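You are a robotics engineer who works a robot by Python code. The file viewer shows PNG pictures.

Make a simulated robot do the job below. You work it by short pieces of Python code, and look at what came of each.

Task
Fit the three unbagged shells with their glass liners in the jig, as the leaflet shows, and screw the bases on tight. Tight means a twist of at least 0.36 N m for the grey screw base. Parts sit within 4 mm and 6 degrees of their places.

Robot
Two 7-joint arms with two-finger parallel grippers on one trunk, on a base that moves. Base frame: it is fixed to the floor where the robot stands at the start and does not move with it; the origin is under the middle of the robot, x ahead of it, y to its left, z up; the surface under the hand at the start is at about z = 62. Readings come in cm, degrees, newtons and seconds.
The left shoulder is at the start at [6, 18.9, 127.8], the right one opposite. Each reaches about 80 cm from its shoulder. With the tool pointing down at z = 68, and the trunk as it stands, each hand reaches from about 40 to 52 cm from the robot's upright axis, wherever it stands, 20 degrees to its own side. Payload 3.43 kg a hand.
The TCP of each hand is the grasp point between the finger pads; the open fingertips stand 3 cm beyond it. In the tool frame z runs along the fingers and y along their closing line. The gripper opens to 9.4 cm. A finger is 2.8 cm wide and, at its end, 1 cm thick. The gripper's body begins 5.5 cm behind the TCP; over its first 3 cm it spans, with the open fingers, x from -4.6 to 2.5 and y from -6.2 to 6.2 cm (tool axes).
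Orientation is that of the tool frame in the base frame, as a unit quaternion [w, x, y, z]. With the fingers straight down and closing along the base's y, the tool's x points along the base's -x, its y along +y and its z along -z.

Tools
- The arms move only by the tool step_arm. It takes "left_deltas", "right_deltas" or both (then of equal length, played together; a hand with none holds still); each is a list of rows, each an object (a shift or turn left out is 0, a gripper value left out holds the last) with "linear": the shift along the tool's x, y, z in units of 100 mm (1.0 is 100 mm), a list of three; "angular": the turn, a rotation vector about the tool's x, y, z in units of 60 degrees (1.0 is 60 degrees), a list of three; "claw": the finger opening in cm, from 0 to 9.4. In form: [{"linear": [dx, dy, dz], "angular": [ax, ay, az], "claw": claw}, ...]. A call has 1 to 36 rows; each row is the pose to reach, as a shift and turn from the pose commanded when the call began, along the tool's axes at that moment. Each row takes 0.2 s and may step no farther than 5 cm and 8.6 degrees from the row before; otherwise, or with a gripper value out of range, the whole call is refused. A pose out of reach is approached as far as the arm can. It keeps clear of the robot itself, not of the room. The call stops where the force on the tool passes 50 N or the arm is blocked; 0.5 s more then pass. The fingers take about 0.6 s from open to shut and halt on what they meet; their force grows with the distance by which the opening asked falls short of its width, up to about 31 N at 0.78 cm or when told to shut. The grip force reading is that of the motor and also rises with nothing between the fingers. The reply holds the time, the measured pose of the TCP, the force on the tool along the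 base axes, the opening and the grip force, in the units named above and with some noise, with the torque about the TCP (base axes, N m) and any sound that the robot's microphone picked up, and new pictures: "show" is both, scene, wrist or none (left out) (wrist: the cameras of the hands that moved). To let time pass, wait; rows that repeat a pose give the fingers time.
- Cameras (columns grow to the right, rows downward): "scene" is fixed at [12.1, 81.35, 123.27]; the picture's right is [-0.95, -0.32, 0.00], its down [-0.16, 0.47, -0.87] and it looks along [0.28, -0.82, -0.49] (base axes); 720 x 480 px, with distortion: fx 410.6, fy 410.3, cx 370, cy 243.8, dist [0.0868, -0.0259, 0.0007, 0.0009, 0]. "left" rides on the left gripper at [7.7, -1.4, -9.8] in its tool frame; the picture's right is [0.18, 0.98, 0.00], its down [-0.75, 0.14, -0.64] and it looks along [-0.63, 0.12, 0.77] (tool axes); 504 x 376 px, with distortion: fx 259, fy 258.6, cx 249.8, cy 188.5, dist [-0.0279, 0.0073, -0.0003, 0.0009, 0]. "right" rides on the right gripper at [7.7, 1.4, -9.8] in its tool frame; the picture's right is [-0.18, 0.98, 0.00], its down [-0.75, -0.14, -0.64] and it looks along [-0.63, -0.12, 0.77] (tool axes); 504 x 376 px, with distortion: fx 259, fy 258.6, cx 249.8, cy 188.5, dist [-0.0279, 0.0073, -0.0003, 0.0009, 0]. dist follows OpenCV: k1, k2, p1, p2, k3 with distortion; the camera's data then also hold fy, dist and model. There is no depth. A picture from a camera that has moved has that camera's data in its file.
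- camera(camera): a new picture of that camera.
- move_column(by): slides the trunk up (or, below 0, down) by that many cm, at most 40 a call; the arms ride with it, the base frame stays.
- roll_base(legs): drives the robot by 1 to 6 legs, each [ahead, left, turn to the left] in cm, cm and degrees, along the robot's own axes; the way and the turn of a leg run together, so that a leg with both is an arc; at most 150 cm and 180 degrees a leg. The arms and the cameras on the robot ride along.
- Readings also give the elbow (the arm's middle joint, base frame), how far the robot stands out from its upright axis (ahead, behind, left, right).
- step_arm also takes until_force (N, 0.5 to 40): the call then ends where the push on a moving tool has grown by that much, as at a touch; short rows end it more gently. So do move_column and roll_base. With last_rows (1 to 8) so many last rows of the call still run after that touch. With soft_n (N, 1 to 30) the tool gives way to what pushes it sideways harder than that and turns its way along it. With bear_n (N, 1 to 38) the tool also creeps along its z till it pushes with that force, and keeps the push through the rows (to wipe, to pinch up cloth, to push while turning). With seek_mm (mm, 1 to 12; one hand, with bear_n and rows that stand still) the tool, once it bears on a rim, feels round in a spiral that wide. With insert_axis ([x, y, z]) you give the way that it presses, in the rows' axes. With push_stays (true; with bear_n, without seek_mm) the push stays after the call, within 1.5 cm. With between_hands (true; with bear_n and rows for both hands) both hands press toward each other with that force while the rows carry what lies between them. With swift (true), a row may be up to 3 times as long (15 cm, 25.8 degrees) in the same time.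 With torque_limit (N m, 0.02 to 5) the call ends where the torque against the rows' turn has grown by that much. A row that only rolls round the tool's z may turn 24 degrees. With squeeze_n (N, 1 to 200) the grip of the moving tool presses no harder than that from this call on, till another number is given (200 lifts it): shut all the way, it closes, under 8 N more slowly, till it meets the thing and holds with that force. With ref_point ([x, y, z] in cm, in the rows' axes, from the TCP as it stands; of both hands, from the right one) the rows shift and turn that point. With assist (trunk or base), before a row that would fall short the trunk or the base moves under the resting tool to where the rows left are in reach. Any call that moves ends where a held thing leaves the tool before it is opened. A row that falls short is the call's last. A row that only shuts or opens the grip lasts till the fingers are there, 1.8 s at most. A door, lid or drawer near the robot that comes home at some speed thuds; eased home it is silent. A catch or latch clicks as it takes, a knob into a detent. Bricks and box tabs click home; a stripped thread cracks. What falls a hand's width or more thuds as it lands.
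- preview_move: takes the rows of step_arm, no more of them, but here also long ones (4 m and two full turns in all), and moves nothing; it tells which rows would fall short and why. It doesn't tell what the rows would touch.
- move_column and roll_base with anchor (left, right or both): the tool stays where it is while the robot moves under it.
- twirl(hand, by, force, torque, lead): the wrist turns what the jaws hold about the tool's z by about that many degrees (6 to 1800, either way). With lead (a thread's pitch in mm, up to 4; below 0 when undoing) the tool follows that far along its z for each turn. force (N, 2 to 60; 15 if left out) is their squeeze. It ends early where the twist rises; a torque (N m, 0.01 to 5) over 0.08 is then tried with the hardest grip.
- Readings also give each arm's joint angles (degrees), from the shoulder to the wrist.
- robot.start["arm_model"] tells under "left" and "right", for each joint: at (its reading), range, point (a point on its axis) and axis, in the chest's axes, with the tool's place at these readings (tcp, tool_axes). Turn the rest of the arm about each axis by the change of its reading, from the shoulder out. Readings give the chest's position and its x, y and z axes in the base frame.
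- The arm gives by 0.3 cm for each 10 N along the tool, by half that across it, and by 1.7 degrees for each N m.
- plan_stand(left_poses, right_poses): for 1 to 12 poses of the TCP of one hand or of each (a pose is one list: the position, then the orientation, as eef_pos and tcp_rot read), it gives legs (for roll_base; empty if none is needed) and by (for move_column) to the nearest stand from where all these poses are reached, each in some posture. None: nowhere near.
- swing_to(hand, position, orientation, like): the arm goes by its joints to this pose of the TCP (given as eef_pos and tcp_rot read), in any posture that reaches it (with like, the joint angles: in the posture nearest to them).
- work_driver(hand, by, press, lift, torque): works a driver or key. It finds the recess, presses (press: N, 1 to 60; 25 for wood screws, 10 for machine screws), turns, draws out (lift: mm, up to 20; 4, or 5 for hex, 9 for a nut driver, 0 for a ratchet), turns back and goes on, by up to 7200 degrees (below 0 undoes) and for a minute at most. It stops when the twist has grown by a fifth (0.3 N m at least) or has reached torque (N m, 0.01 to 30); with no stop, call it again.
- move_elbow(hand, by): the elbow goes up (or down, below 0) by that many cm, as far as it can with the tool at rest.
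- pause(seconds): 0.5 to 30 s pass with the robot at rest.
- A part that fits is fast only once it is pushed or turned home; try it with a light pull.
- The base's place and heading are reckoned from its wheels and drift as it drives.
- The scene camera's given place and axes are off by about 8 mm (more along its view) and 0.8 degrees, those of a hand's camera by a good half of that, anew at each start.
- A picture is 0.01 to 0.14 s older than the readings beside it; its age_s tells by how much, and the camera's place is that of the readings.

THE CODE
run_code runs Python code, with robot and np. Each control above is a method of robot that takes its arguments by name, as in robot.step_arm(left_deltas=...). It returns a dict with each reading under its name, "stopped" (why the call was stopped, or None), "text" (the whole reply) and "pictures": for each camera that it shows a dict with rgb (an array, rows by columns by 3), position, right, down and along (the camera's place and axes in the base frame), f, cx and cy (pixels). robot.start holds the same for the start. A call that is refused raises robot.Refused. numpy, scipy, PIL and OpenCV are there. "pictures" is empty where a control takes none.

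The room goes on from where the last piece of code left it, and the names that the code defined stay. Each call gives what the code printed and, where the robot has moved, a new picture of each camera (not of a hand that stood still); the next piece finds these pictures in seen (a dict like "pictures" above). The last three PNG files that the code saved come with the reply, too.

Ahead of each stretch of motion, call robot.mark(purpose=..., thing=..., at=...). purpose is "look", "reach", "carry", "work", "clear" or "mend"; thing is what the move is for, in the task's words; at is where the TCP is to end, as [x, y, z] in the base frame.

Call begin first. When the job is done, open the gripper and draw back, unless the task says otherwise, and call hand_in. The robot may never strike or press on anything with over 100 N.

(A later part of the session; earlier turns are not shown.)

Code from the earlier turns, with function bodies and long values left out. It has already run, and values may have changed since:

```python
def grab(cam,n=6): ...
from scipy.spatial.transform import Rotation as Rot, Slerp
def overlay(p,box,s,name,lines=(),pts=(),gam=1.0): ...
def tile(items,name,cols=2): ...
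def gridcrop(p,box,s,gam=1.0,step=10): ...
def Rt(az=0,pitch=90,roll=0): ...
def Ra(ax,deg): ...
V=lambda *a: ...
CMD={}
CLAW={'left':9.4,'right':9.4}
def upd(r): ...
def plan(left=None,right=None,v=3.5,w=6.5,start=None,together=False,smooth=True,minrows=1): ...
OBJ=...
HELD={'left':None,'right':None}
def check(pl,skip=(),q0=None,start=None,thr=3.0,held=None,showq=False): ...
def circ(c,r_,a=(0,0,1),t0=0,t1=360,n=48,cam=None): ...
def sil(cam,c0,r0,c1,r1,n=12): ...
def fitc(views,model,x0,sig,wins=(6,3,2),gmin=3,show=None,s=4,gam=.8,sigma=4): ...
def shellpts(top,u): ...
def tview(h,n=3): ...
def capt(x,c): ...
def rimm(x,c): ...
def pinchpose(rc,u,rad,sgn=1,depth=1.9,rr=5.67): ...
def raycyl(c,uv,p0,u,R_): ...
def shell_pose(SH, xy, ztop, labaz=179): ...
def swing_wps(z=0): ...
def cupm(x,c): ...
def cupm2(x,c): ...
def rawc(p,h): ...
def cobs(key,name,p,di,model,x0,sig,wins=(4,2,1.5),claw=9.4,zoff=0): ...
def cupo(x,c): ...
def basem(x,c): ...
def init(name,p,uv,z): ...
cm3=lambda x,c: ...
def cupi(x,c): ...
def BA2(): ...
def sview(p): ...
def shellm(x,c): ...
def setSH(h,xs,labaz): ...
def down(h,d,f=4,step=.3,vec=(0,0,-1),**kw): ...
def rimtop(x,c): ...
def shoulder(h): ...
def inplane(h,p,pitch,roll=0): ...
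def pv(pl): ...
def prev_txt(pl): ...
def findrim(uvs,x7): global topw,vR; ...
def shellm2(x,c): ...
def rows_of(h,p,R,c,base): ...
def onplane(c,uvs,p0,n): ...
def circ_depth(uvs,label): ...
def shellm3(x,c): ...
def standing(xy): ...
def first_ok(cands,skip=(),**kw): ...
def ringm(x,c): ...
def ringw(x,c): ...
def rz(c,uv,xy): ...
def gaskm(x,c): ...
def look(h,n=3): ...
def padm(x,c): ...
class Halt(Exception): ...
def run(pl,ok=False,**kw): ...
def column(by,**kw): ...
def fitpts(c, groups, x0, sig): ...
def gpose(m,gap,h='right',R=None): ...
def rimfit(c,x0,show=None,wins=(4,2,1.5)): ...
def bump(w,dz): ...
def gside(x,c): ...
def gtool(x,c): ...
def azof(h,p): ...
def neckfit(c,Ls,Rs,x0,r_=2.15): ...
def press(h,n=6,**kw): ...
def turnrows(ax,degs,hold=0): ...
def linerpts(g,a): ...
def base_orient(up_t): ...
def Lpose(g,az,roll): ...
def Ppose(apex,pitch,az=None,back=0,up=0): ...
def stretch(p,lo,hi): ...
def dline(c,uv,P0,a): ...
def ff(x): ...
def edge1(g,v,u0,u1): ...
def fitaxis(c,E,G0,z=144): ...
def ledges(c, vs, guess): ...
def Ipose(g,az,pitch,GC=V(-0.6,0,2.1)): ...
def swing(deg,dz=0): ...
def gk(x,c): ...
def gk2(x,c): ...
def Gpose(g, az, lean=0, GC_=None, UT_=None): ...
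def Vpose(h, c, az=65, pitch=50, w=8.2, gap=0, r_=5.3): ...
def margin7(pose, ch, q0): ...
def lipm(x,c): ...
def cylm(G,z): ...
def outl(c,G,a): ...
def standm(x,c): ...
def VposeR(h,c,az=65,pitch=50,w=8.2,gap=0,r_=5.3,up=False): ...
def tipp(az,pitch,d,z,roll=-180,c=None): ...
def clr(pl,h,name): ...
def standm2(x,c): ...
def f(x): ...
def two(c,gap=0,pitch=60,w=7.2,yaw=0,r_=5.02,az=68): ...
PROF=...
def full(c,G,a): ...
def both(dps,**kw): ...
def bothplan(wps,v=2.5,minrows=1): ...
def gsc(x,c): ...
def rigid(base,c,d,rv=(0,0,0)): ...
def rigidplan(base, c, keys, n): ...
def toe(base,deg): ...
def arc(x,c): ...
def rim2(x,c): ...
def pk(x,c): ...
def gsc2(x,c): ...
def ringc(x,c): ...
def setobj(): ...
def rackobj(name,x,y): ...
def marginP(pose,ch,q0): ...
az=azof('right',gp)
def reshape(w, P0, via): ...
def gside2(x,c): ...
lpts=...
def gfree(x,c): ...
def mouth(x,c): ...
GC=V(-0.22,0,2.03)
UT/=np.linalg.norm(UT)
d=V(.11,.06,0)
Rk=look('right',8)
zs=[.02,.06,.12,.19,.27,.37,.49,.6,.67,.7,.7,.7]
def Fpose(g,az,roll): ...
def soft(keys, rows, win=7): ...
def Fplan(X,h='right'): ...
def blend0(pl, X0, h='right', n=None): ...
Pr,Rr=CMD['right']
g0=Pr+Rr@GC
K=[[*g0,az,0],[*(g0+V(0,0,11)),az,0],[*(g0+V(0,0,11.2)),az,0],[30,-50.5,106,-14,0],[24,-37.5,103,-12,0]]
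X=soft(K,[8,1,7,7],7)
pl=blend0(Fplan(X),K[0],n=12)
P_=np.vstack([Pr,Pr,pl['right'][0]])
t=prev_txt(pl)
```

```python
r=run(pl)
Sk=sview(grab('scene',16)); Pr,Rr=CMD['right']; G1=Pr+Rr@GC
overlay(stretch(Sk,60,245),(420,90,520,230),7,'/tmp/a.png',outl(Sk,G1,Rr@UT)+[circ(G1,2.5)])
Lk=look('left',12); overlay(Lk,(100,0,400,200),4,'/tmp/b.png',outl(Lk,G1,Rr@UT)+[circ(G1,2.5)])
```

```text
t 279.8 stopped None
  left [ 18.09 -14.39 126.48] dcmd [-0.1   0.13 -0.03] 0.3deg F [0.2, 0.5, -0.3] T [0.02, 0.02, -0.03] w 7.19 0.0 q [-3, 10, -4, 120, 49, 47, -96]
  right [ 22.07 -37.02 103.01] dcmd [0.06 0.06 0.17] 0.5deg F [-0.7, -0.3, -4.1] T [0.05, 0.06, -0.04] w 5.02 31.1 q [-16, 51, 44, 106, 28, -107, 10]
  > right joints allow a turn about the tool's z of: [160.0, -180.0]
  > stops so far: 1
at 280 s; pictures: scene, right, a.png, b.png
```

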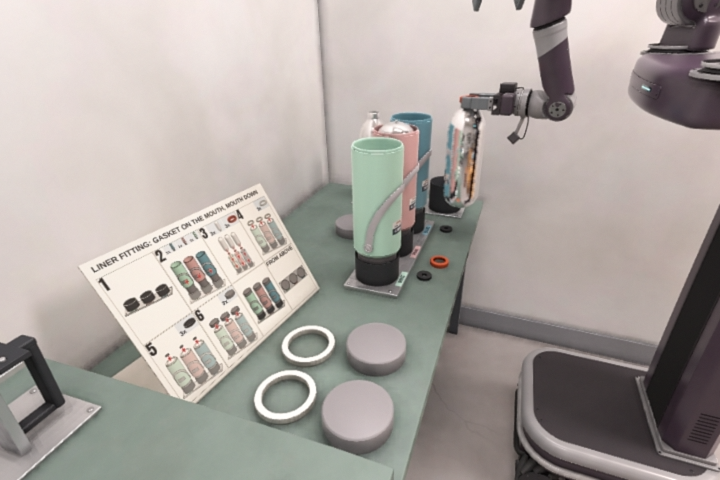

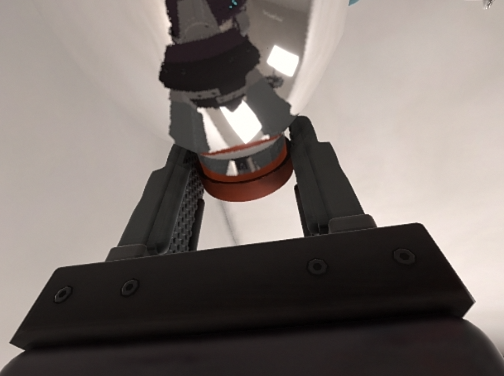

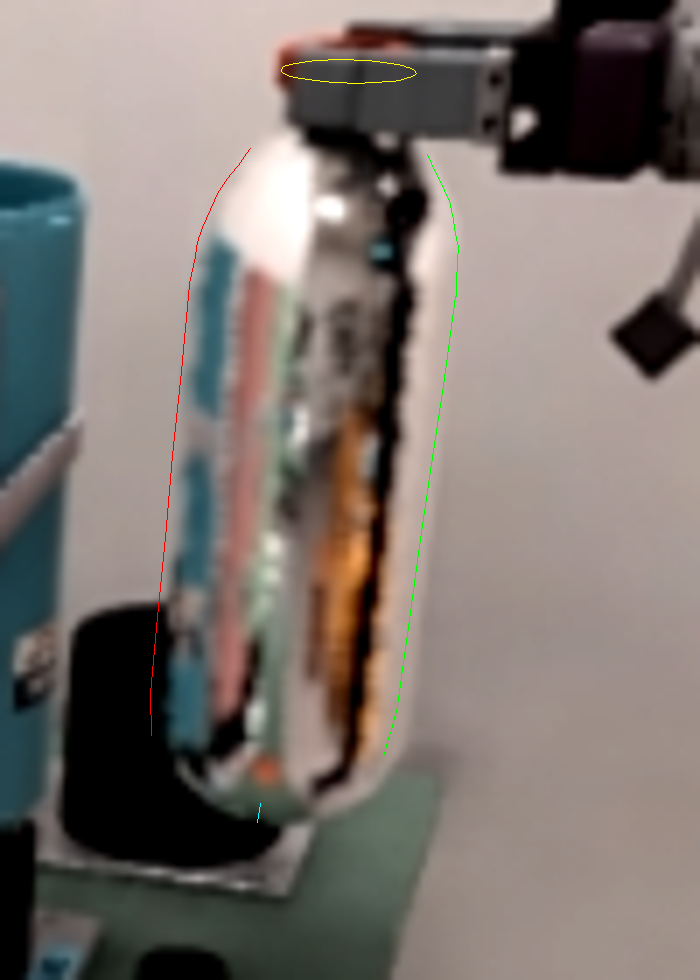

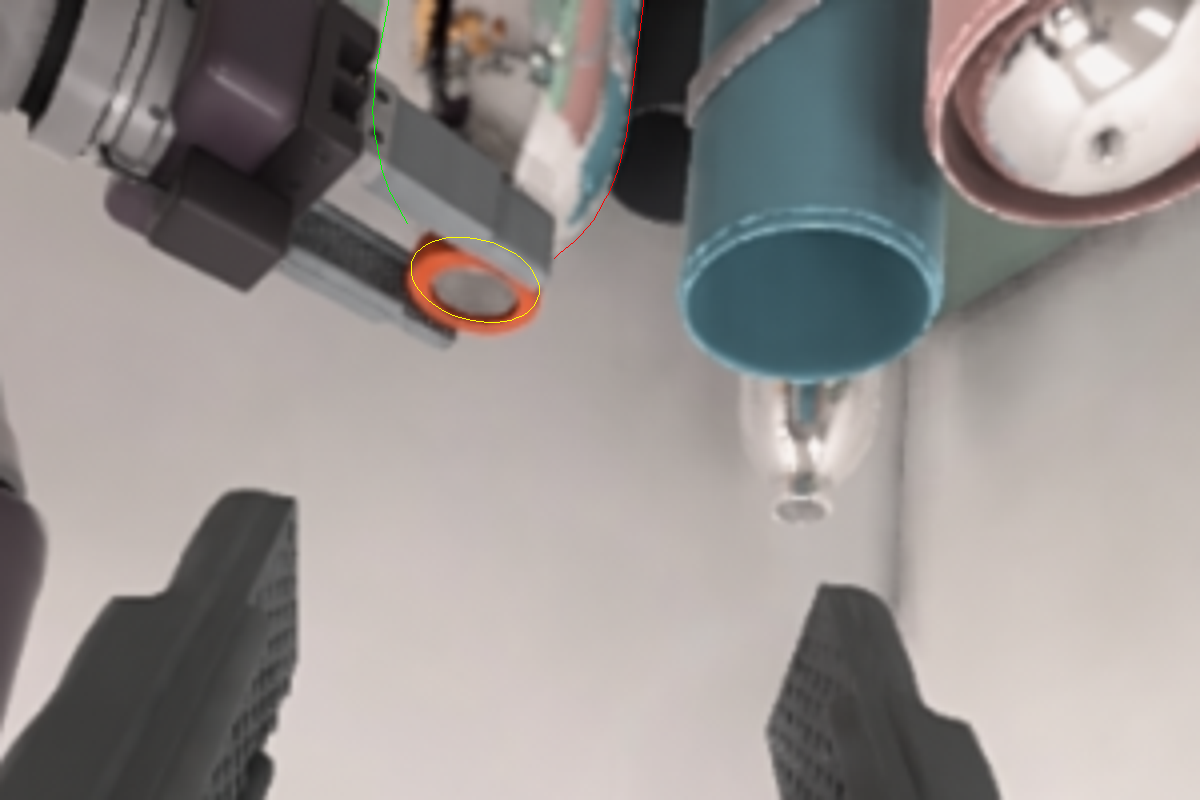

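```python
UT=V(1,0,0.01); UT/=np.linalg.norm(UT); HELD['right']=lpts(GC,UT)
Pr,Rr=CMD['right']; g0=Pr+Rr@GC
K=[[*g0,-12,0],[23.3,-33,102,-12,-55],[22.3,-30.5,100,-12,-120],[21.5,-28.5,98,-12,-180]]
X=soft(K,[9,10,10],7); pl=blend0(Fplan(X),K[0],n=0)
q=check(pl,showq=7); t=prev_txt(pl); print(t[:300])
if 'every row' in t:
    r=run(pl)
    Sk=sview(grab('scene',16)); Pr,Rr=CMD['right']; G1=Pr+Rr@GC
    overlay(stretch(Sk,150,245),(440,0,540,140),7,'/tmp/a.png',outl(Sk,G1,Rr@UT)+[circ(G1,2.5)])
    Lk=look('left',16); overlay(stretch(Lk,120,240),(130,0,330,260),4,'/tmp/b.png',outl(Lk,G1,Rr@UT)+[circ(G1,2.5)])
```

```text
right 0 [ 22. -37. 103.] [ -14.   50.   44.  106.   28. -106.    9.] 0.0 0.0
right 7 [ 22. -35. 102.] [ -21.   52.   44.  104.   35. -105.  -20.] 0.0 0.0
right 14 [ 21. -32. 101.] [ -28.   55.   42.  102.   42. -104.  -62.] 0.0 0.0
right 21 [ 20. -30. 100.] [ -32.   60.   39.  101.   47. -104. -105.] 0.0 0.0
right 28 [ 20. -29.  99.] [ -36.   64.   36.  100.   50. -104. -146.] 0.0 0.0
right 34 [ 20. -28.  98.] [ -38.   67.   34.  100.   52. -104. -164.] 0.0 0.0
rows 35 ikerr {'right': [0.0, 0.0]} near {('right', 'held', 'blueJ'): (2.9, 0)}
every row is in reach
t 287.6 stopped None
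  left [ 18.08 -14.32 126.46] dcmd [-0.11  0.2  -0.05] 0.3deg F [-0.1, 0.1, 0.2] T [0.06, 0.03, -0.03] w 7.19 0.0 q [-3, 10, -4, 120, 49, 47, -96]
  right [ 19.27 -28.13  98.28] dcmd [-0.24 -0.05  0.08] 0.5deg F [-0.5, -0.1, -4.3] T [0.11, 0.12, -0.02] w 5.04 30.8 q [-38, 70, 29, 104, 52, -105, -162]
  > right joints allow a turn about the tool's z of: [350.0, -10.0]
  > stops so far: 1
at 288 s; pictures: scene, right, a.png, b.png
```

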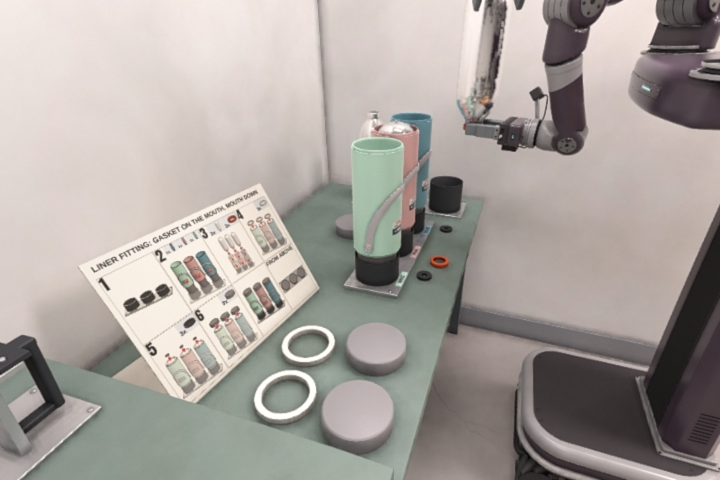

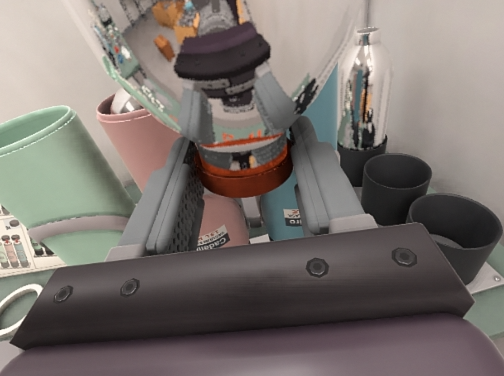

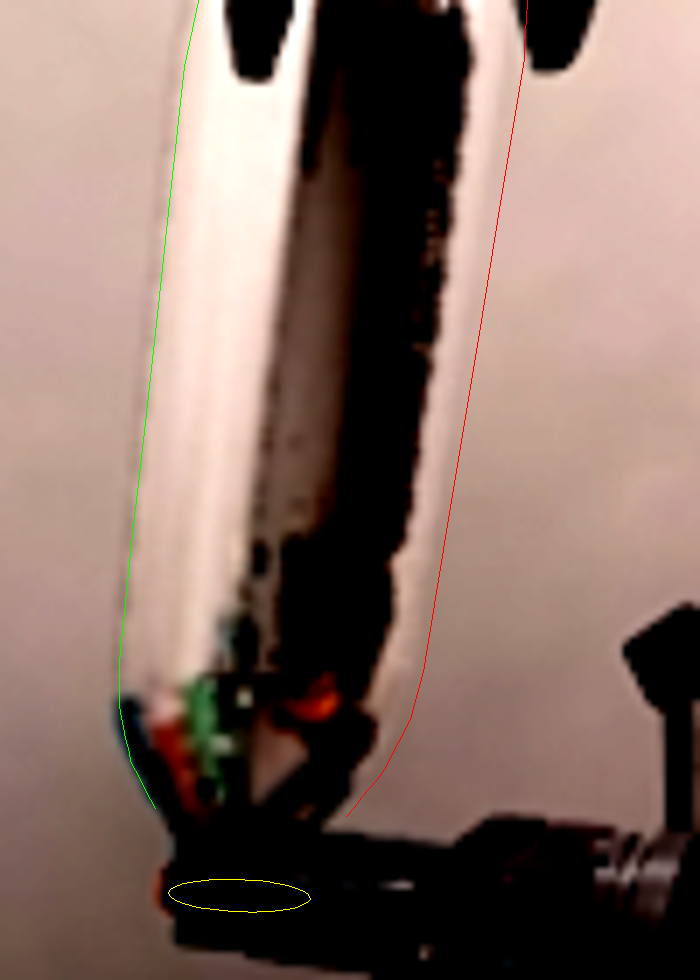

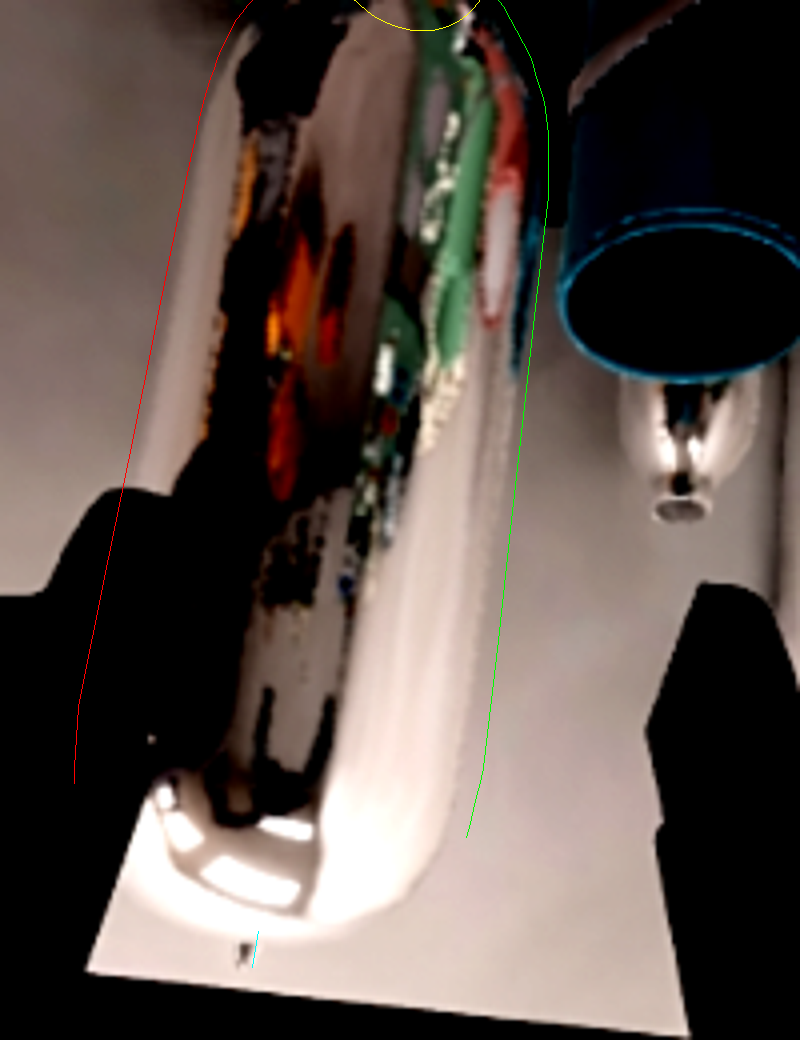

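```python
Tq=tview('right',16)
def outl2(c,G,a):
    o=[[],[]]
    for (h0,r0),(h1,r1) in zip([(0.6,2.17)]+PROF[:4],PROF[:5]):
        s=sil(c,G+a*h0,r0 if h0!=1.65 else 2.17,G+a*h1,r1 if h1!=1.65 else 2.17,6); o[0].append(s[0]); o[1].append(s[1])
    return [np.vstack(o[0]),np.vstack(o[1]),circ(G+a*1.65,2.17,a,-75,75,24,cam=c),circ(G-a*.6,2.5,a,-65,65,24,cam=c),circ(G+a*.6,2.52,a,-60,60,24,cam=c)]
def un(y,z): a=V(1,y,z); return a/np.linalg.norm(a)
tile([overlay(Tq,(70,0,380,215),3,None,outl2(Tq,GC,un(y,.01)),gam=.9) for y in(0,.04,.08,.12)],'/tmp/a.png',2)
for y in(0,.04,.08,.12): print(y,Rr@un(y,.01))
tile([overlay(stretch(Lk,120,240),(140,0,290,250),3,None,outl(Lk,G1,Rr@un(y,.01))) for y in(.04,.08,.12)],'/tmp/b.png',3)
print(upd(robot.pause(seconds=.5))['text'][:0]) if False else None
```

```text
0 [-0.   -0.01  1.  ]
0.04 [-0.01 -0.05  1.  ]
0.08 [-0.02 -0.08  1.  ]
0.12 [-0.03 -0.12  0.99]
at 288 s; pictures: a.png, b.png
```

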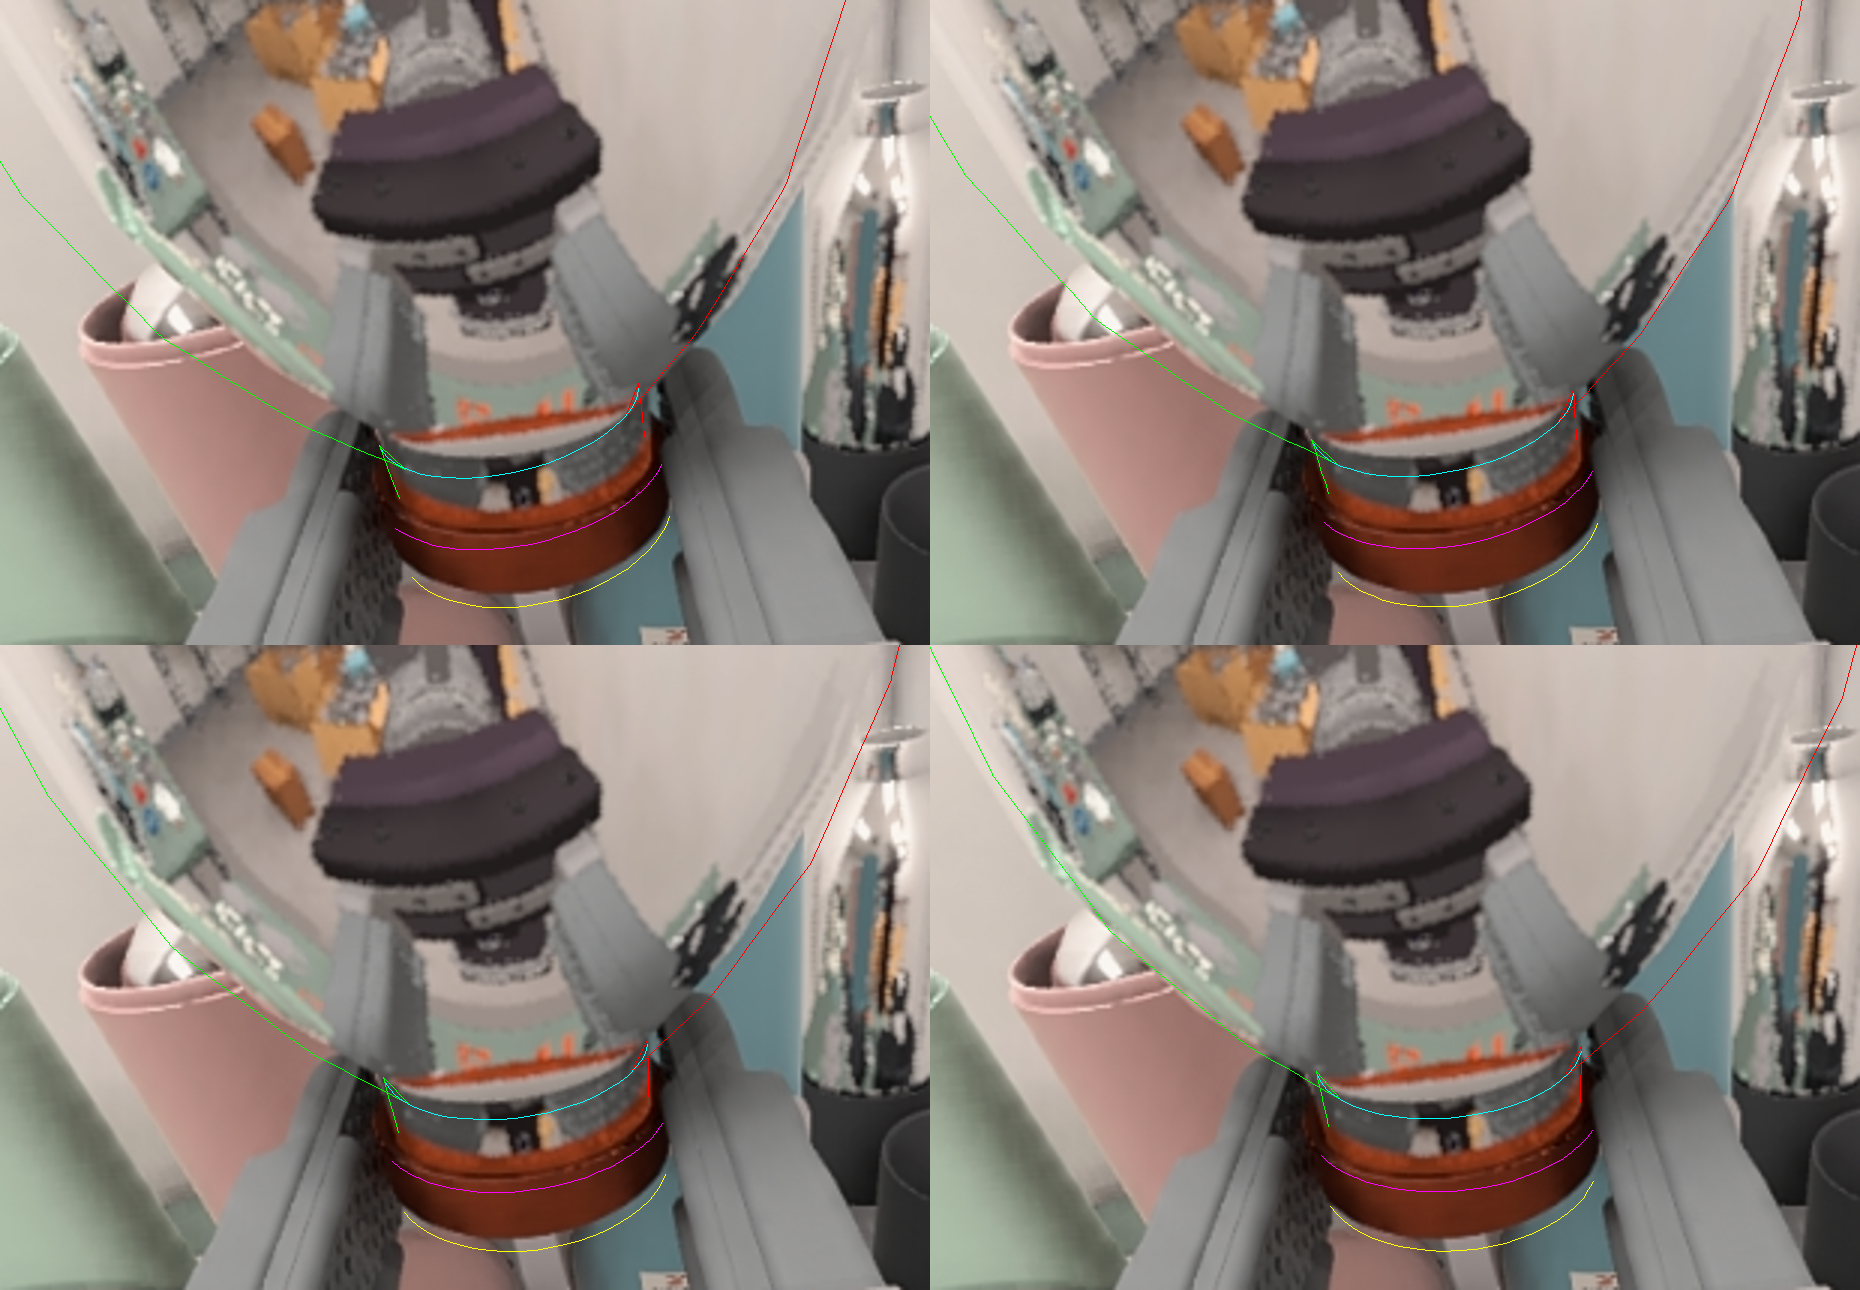

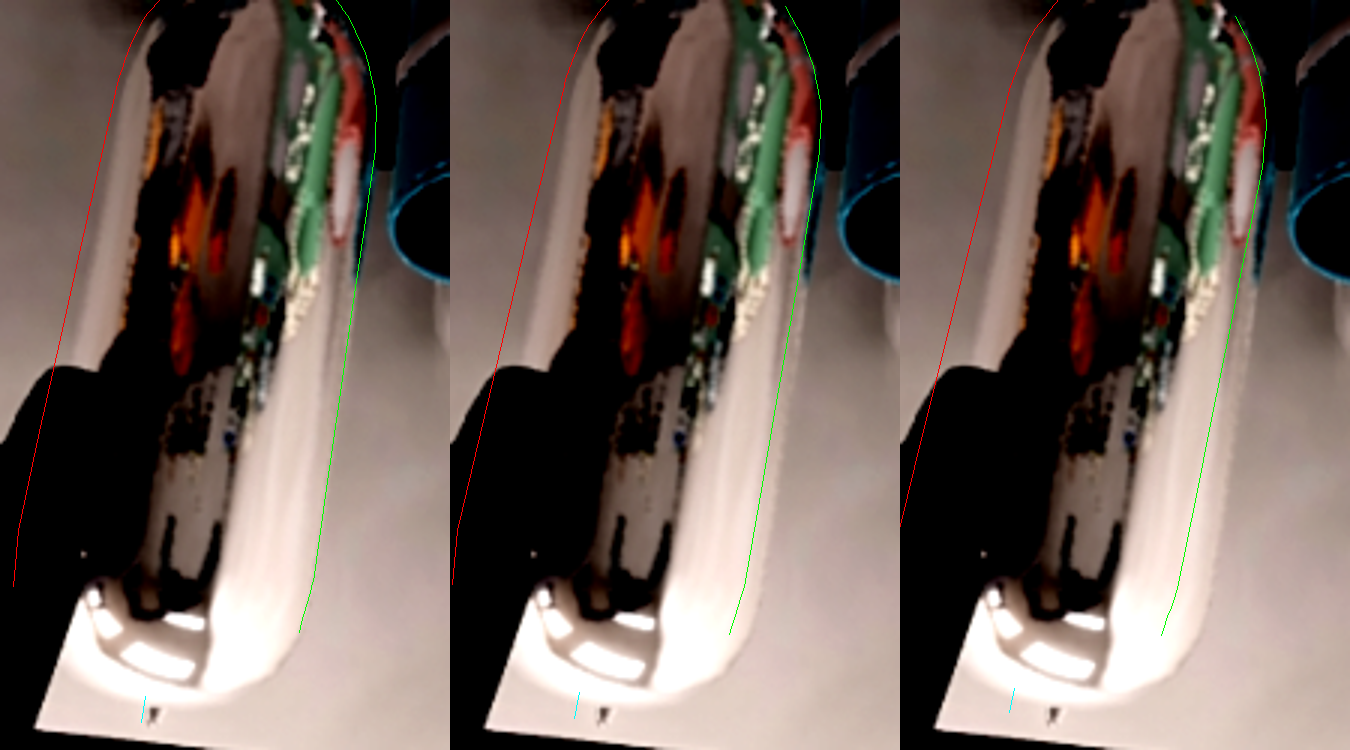

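```python
gridcrop(Tq,(80,20,230,160),7,gam=1.1).save('/tmp/a.png'); gridcrop(Tq,(270,20,370,140),8,gam=1.1).save('/tmp/b.png')
def gk3(x,c):
    a=un(x[3],x[4]); C=V(*x[:3]); return [circ(C+a*.6,2.52,a,-55,55,24,cam=c),circ(C-a*.6,2.5,a,-62,62,24,cam=c)]
xt=fitc([Tq],gk3,np.array([0,0,2.15,.075,.01]),np.array([.3,.05,.15,.03,.01]),wins=(4,2,1.5),show='/tmp/c.png')
```

```text
fit [0.07 0.06 2.   0.03 0.02] n 38 med 0.21 px
at 288 s; pictures: a.png, b.png, c.png
```

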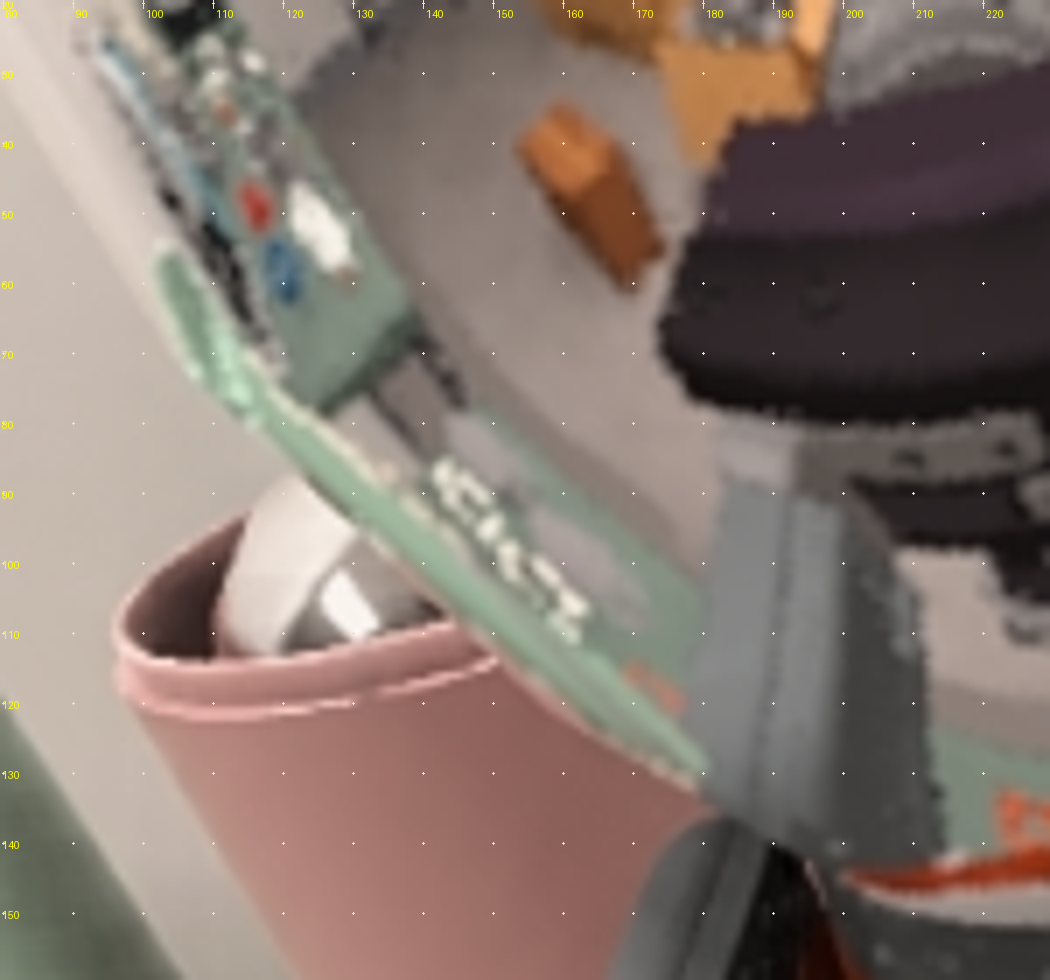

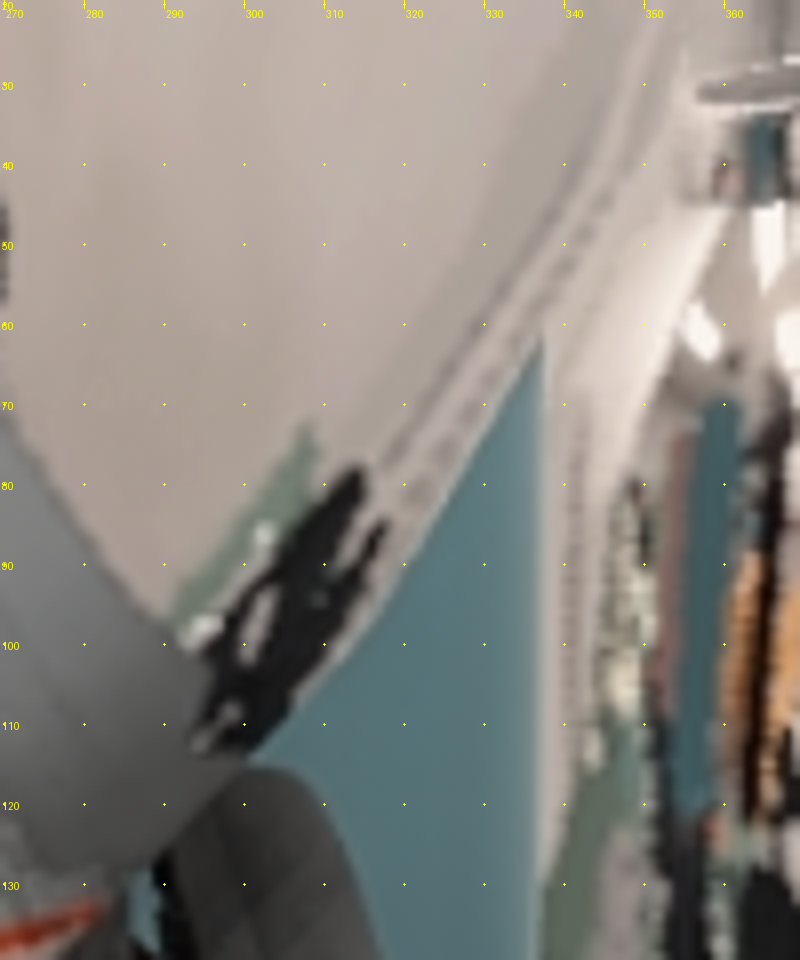

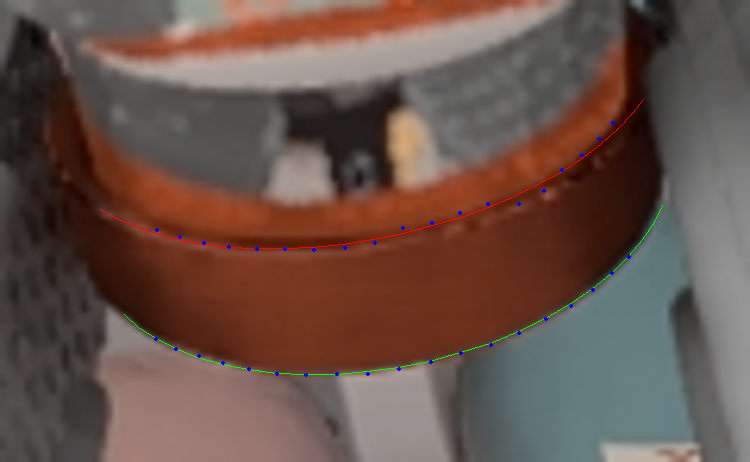

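```python
LP=[(80,31),(103,65),(108,74),(122,88),(144,108),(163,124),(180,133)]; RP=[(337.5,61.5),(326,80),(316,97),(301,114)]
G_=V(0.07,0.03,2.05)
for y in(.03,.05,.06,.07,.09):
    a=un(y,.02); Lq=np.array([dline(Tq,e,G_,a) for e in LP])[::-1]; Rq=np.array([dline(Tq,e,G_,a) for e in RP])
    print(y,np.round(np.abs(Rq[:,0])-np.interp(Rq[:,1],Lq[:,1],np.abs(Lq[:,0])),2))
    Gw=Pr+Rr@G_; print('   pip',np.round(dline(Lk,(191.3,236),Gw,Rr@a),2),'edges',[round(dline(Lk,e,Gw,Rr@a)[0],2) for e in((257.5,100),(247,180),(166,100))])
```

```text
0.03 [0.5  0.43 0.43 0.27]
   pip [-0.03 30.51] edges [np.float64(4.97), np.float64(4.94), np.float64(-5.01)]
0.05 [0.27 0.22 0.23 0.19]
   pip [ 0.27 30.53] edges [np.float64(5.15), np.float64(5.25), np.float64(-4.9)]
0.06 [0.15 0.11 0.14 0.15]
   pip [ 0.42 30.54] edges [np.float64(5.24), np.float64(5.4), np.float64(-4.85)]
0.07 [0.03 0.01 0.04 0.06]
   pip [ 0.57 30.55] edges [np.float64(5.33), np.float64(5.55), np.float64(-4.79)]
0.09 [-0.22 -0.21 -0.15 -0.13]
   pip [ 0.87 30.58] edges [np.float64(5.5), np.float64(5.85), np.float64(-4.69)]
at 288 s; pictures: none, as the robot has not moved
```

```python
UT=un(.07,.04); GC=V(0.07,0.03,2.05); HELD['right']=lpts(GC,UT)
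r=column(-29.3)
SP=V(23.3,-28.6,0)
def two(c,gap=0,pitch=60,w=7.2,yaw=0,r_=5.2,az=78):
    out={}
    for h in('left','right'):
        p,R=VposeR(h,V(0,0,0),az,pitch,w,gap,r_,up=(h=='right')); Z=Ra('z',yaw); out[h]=(Z@p+np.array(c,float),Z@R,w)
    return out
pl=plan(right=[Gpose(SP+V(-.6,0,66.8),-12),Gpose(SP+V(0,0,64.9),-12)],left=[two(SP+V(0,0,89.2),gap=5,pitch=55,az=74)['left']],v=1.2,w=2.5)
check(pl,skip=('table',),showq=20); t=prev_txt(pl); print(t[:200])
if 'every row' in t:
    r=run(pl)
    r=down('right',1.6,3,.2)
    Rd=look('right',10); Ld=look('left',16); Sd=sview(grab('scene',16))
    Pr,Rr=CMD['right']; G1=Pr+Rr@GC; a0=Rr@UT; print(G1,a0)
    overlay(Sd,(410,110,560,290),6,'/tmp/b.png',outl(Sd,G1,a0)+[circ(G1,2.5)],gam=.8)
    overlay(stretch(Ld,70,235),(130,0,330,260),4.2,'/tmp/a.png',outl(Ld,G1,a0))
```

```text
t 291.7 stopped None
  left [ 18.08 -14.24  97.22] dcmd [0. 0. 0.] 0.0deg F [0.2, -0.3, -0.9] T [0.01, -0.01, 0.02] w 7.19 0.0 q [-3, 10, -4, 119, 49, 47, -96]
  right [ 19.24 -28.15  68.89] dcmd [0. 0. 0.] 0.0deg F [0.2, -0.1, -4.7] T [0.05, 0.07, 0.02] w 5.04 31.1 q [-38, 71, 26, 105, 52, -105, -162]
  > stops so far: 1
left 0 [ 18. -14.  97.] [ -5.  12.  -4. 118.  49.  47. -96.] 0.0 0.0
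right 0 [ 19. -28.  69.] [ -37.   72.   26.  105.   51. -105. -163.] 0.0 0.0
left 8 [ 21. -17.  91.] [  -9.   24.   -2.  111.   50.   43. -101.] 0.0 0.0
right 8 [ 21. -28.  65.] [ -35.   82.   22.   96.   49. -105. -170.] 0.0 0.0
rows 9 ikerr {'left': [0.0, 0.0], 'right': [0.0, 0.0]} near {}
every row is in reach
t 294.5 stopped None
  left [ 21.5  -17.44  90.77] dcmd [ 0.01 -0.14 -0.06] 0.4deg F [-0.3, -0.4, -0.3] T [-0.04, -0.01, 0.0] w 7.19 0.1 q [-8, 22, 0, 111, 50, 43, -102]
  right [ 21.25 -28.11  64.94] dcmd [-0.05  0.04  0.19] 0.3deg F [-0.3, -0.5, -3.1] T [0.02, 0.11, 0.0] w 5.04 31.1 q [-36, 80, 24, 95, 49, -105, -170]
  > left joints allow a turn about the tool's z of: [70.0, -270.0]
  > right joints allow a turn about the tool's z of: [350.0, 0.0]
  > stops so far: 1
t 296.3 stopped stopped in row 7 (right hand): the force on the tool changed by as much as was asked; the commanded pose now lies on the row's line, as far along as the tool got
  left [ 21.52 -17.46  90.78] dcmd [ 0.02 -0.02  0.01] 0.6deg F [-0.4, -0.1, 0.0] T [-0.01, 0.0, -0.01] w 7.19 0.0 q [-8, 22, -1, 111, 50, 43, -101]
  right [ 21.43 -28.08  63.9 ] dcmd [0.18 0.03 0.56] 0.1deg F [0.1, 0.3, -3.5] T [0.05, 0.09, 0.0] w 5.04 31.4 q [-36, 82, 23, 93, 50, -105, -170]
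  > right joints allow a turn about the tool's z of: [350.0, 0.0]
  > stops so far: 1
  > stopped in row 7 (right hand): the force on the tool changed by as much as was asked; the commanded pose now lies on the row's line, as far along as the tool got
[ 23.42 -28.53  64.05] [-0. -0.  1.]
at 296 s; pictures: scene, right, left, b.png, a.png
```

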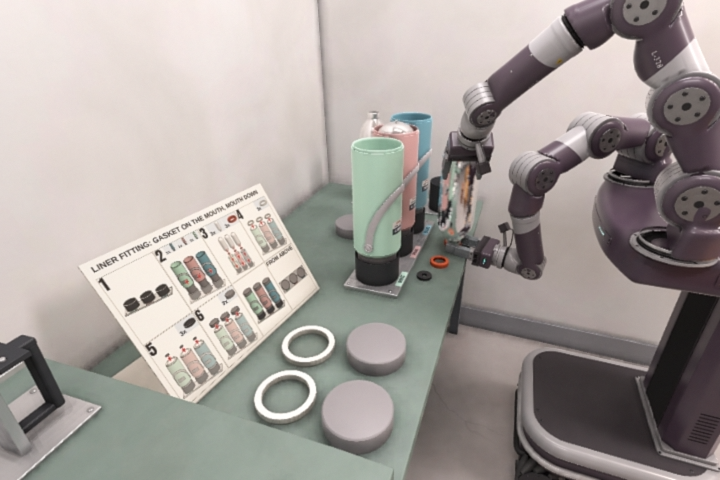

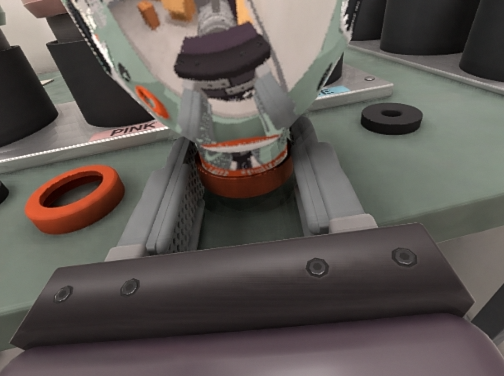

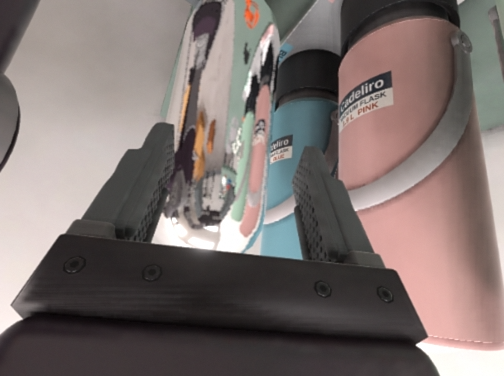

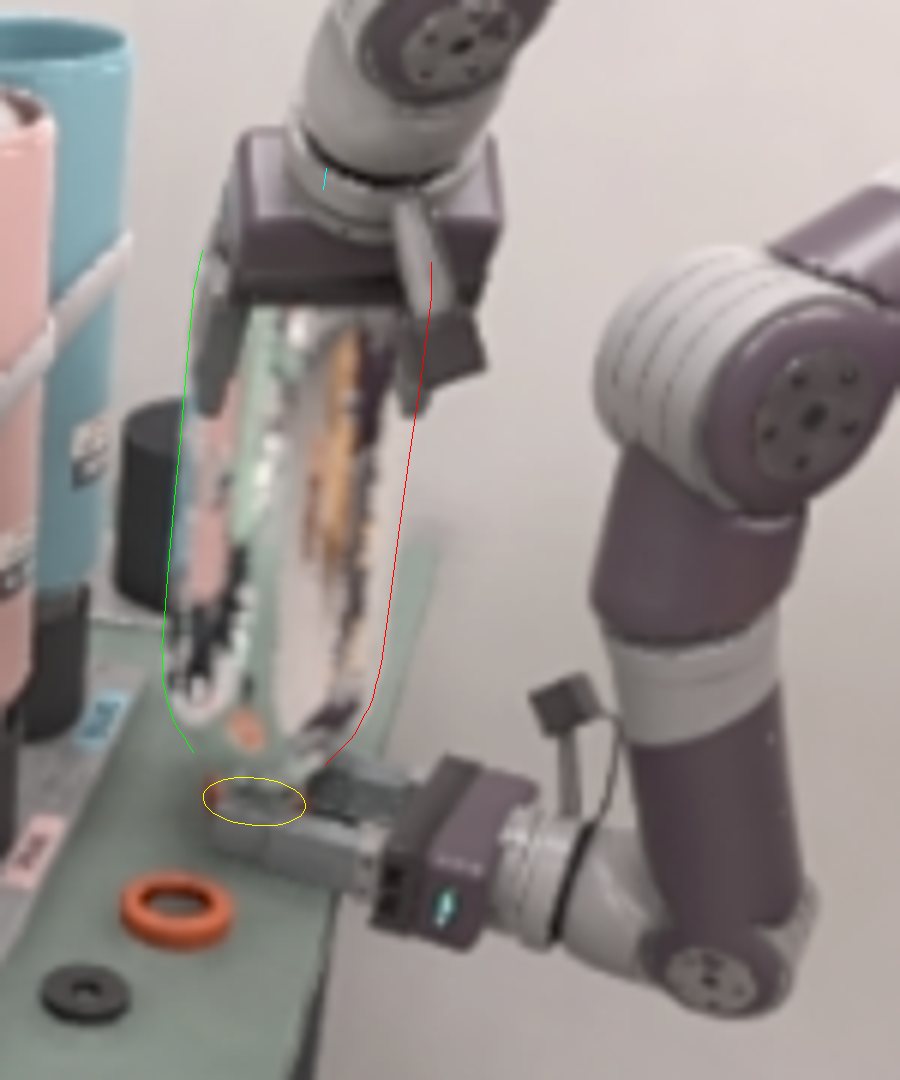

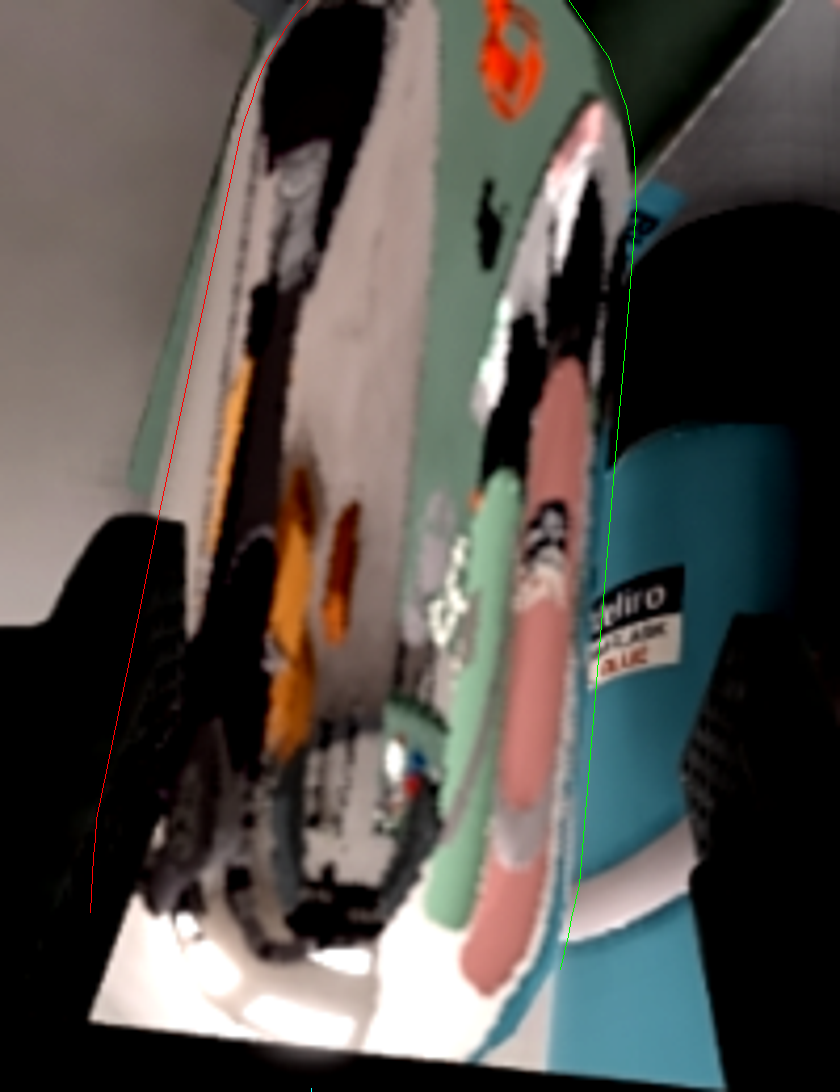

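```python
robot.mark(purpose='clear',thing='second glass liner (let it stand)',at=[21.4,-28.1,64.0])
Pr,Rr=CMD['right']
r=run({'right':(np.array([Pr+V(0,0,.1)]*4),np.array([Rr]*4),np.full(4,8.6))})
HELD['right']=None
Rd=look('right',10); Ld=look('left',16)
xg_=fitc([Rd],standm,V(23.4,-28.55,62.7),V(1,1,.03),wins=(5,2,1.5),gmin=2,show='/tmp/b.png')
overlay(stretch(Ld,70,235),(130,0,330,260),4.2,'/tmp/a.png',outl(Ld,xg_,V(0,0,1)))
```

```text
t 297.2 stopped None
  left [ 21.5  -17.45  90.78] dcmd [ 0.   -0.01  0.01] 0.6deg F [-0.6, 0.0, -0.3] T [0.0, -0.02, 0.0] w 7.19 0.0 q [-8, 22, -1, 111, 50, 43, -101]
  right [ 21.42 -28.22  64.13] dcmd [-0.01 -0.14  0.13] 0.3deg F [0.5, -0.2, 1.2] T [0.03, 0.02, -0.01] w 8.68 0.0 q [-36, 82, 23, 93, 49, -104, -170]
  > left_mean force: [-0.03, -0.01, -0.52]
  > right_mean force: [-0.02, -0.09, 0.39]
  > right joints allow a turn about the tool's z of: [350.0, 0.0]
  > stops so far: 1
fit [ 23.51 -28.47  62.7 ] n 35 med 0.05 px
at 297 s; pictures: scene, right, b.png, a.png
```

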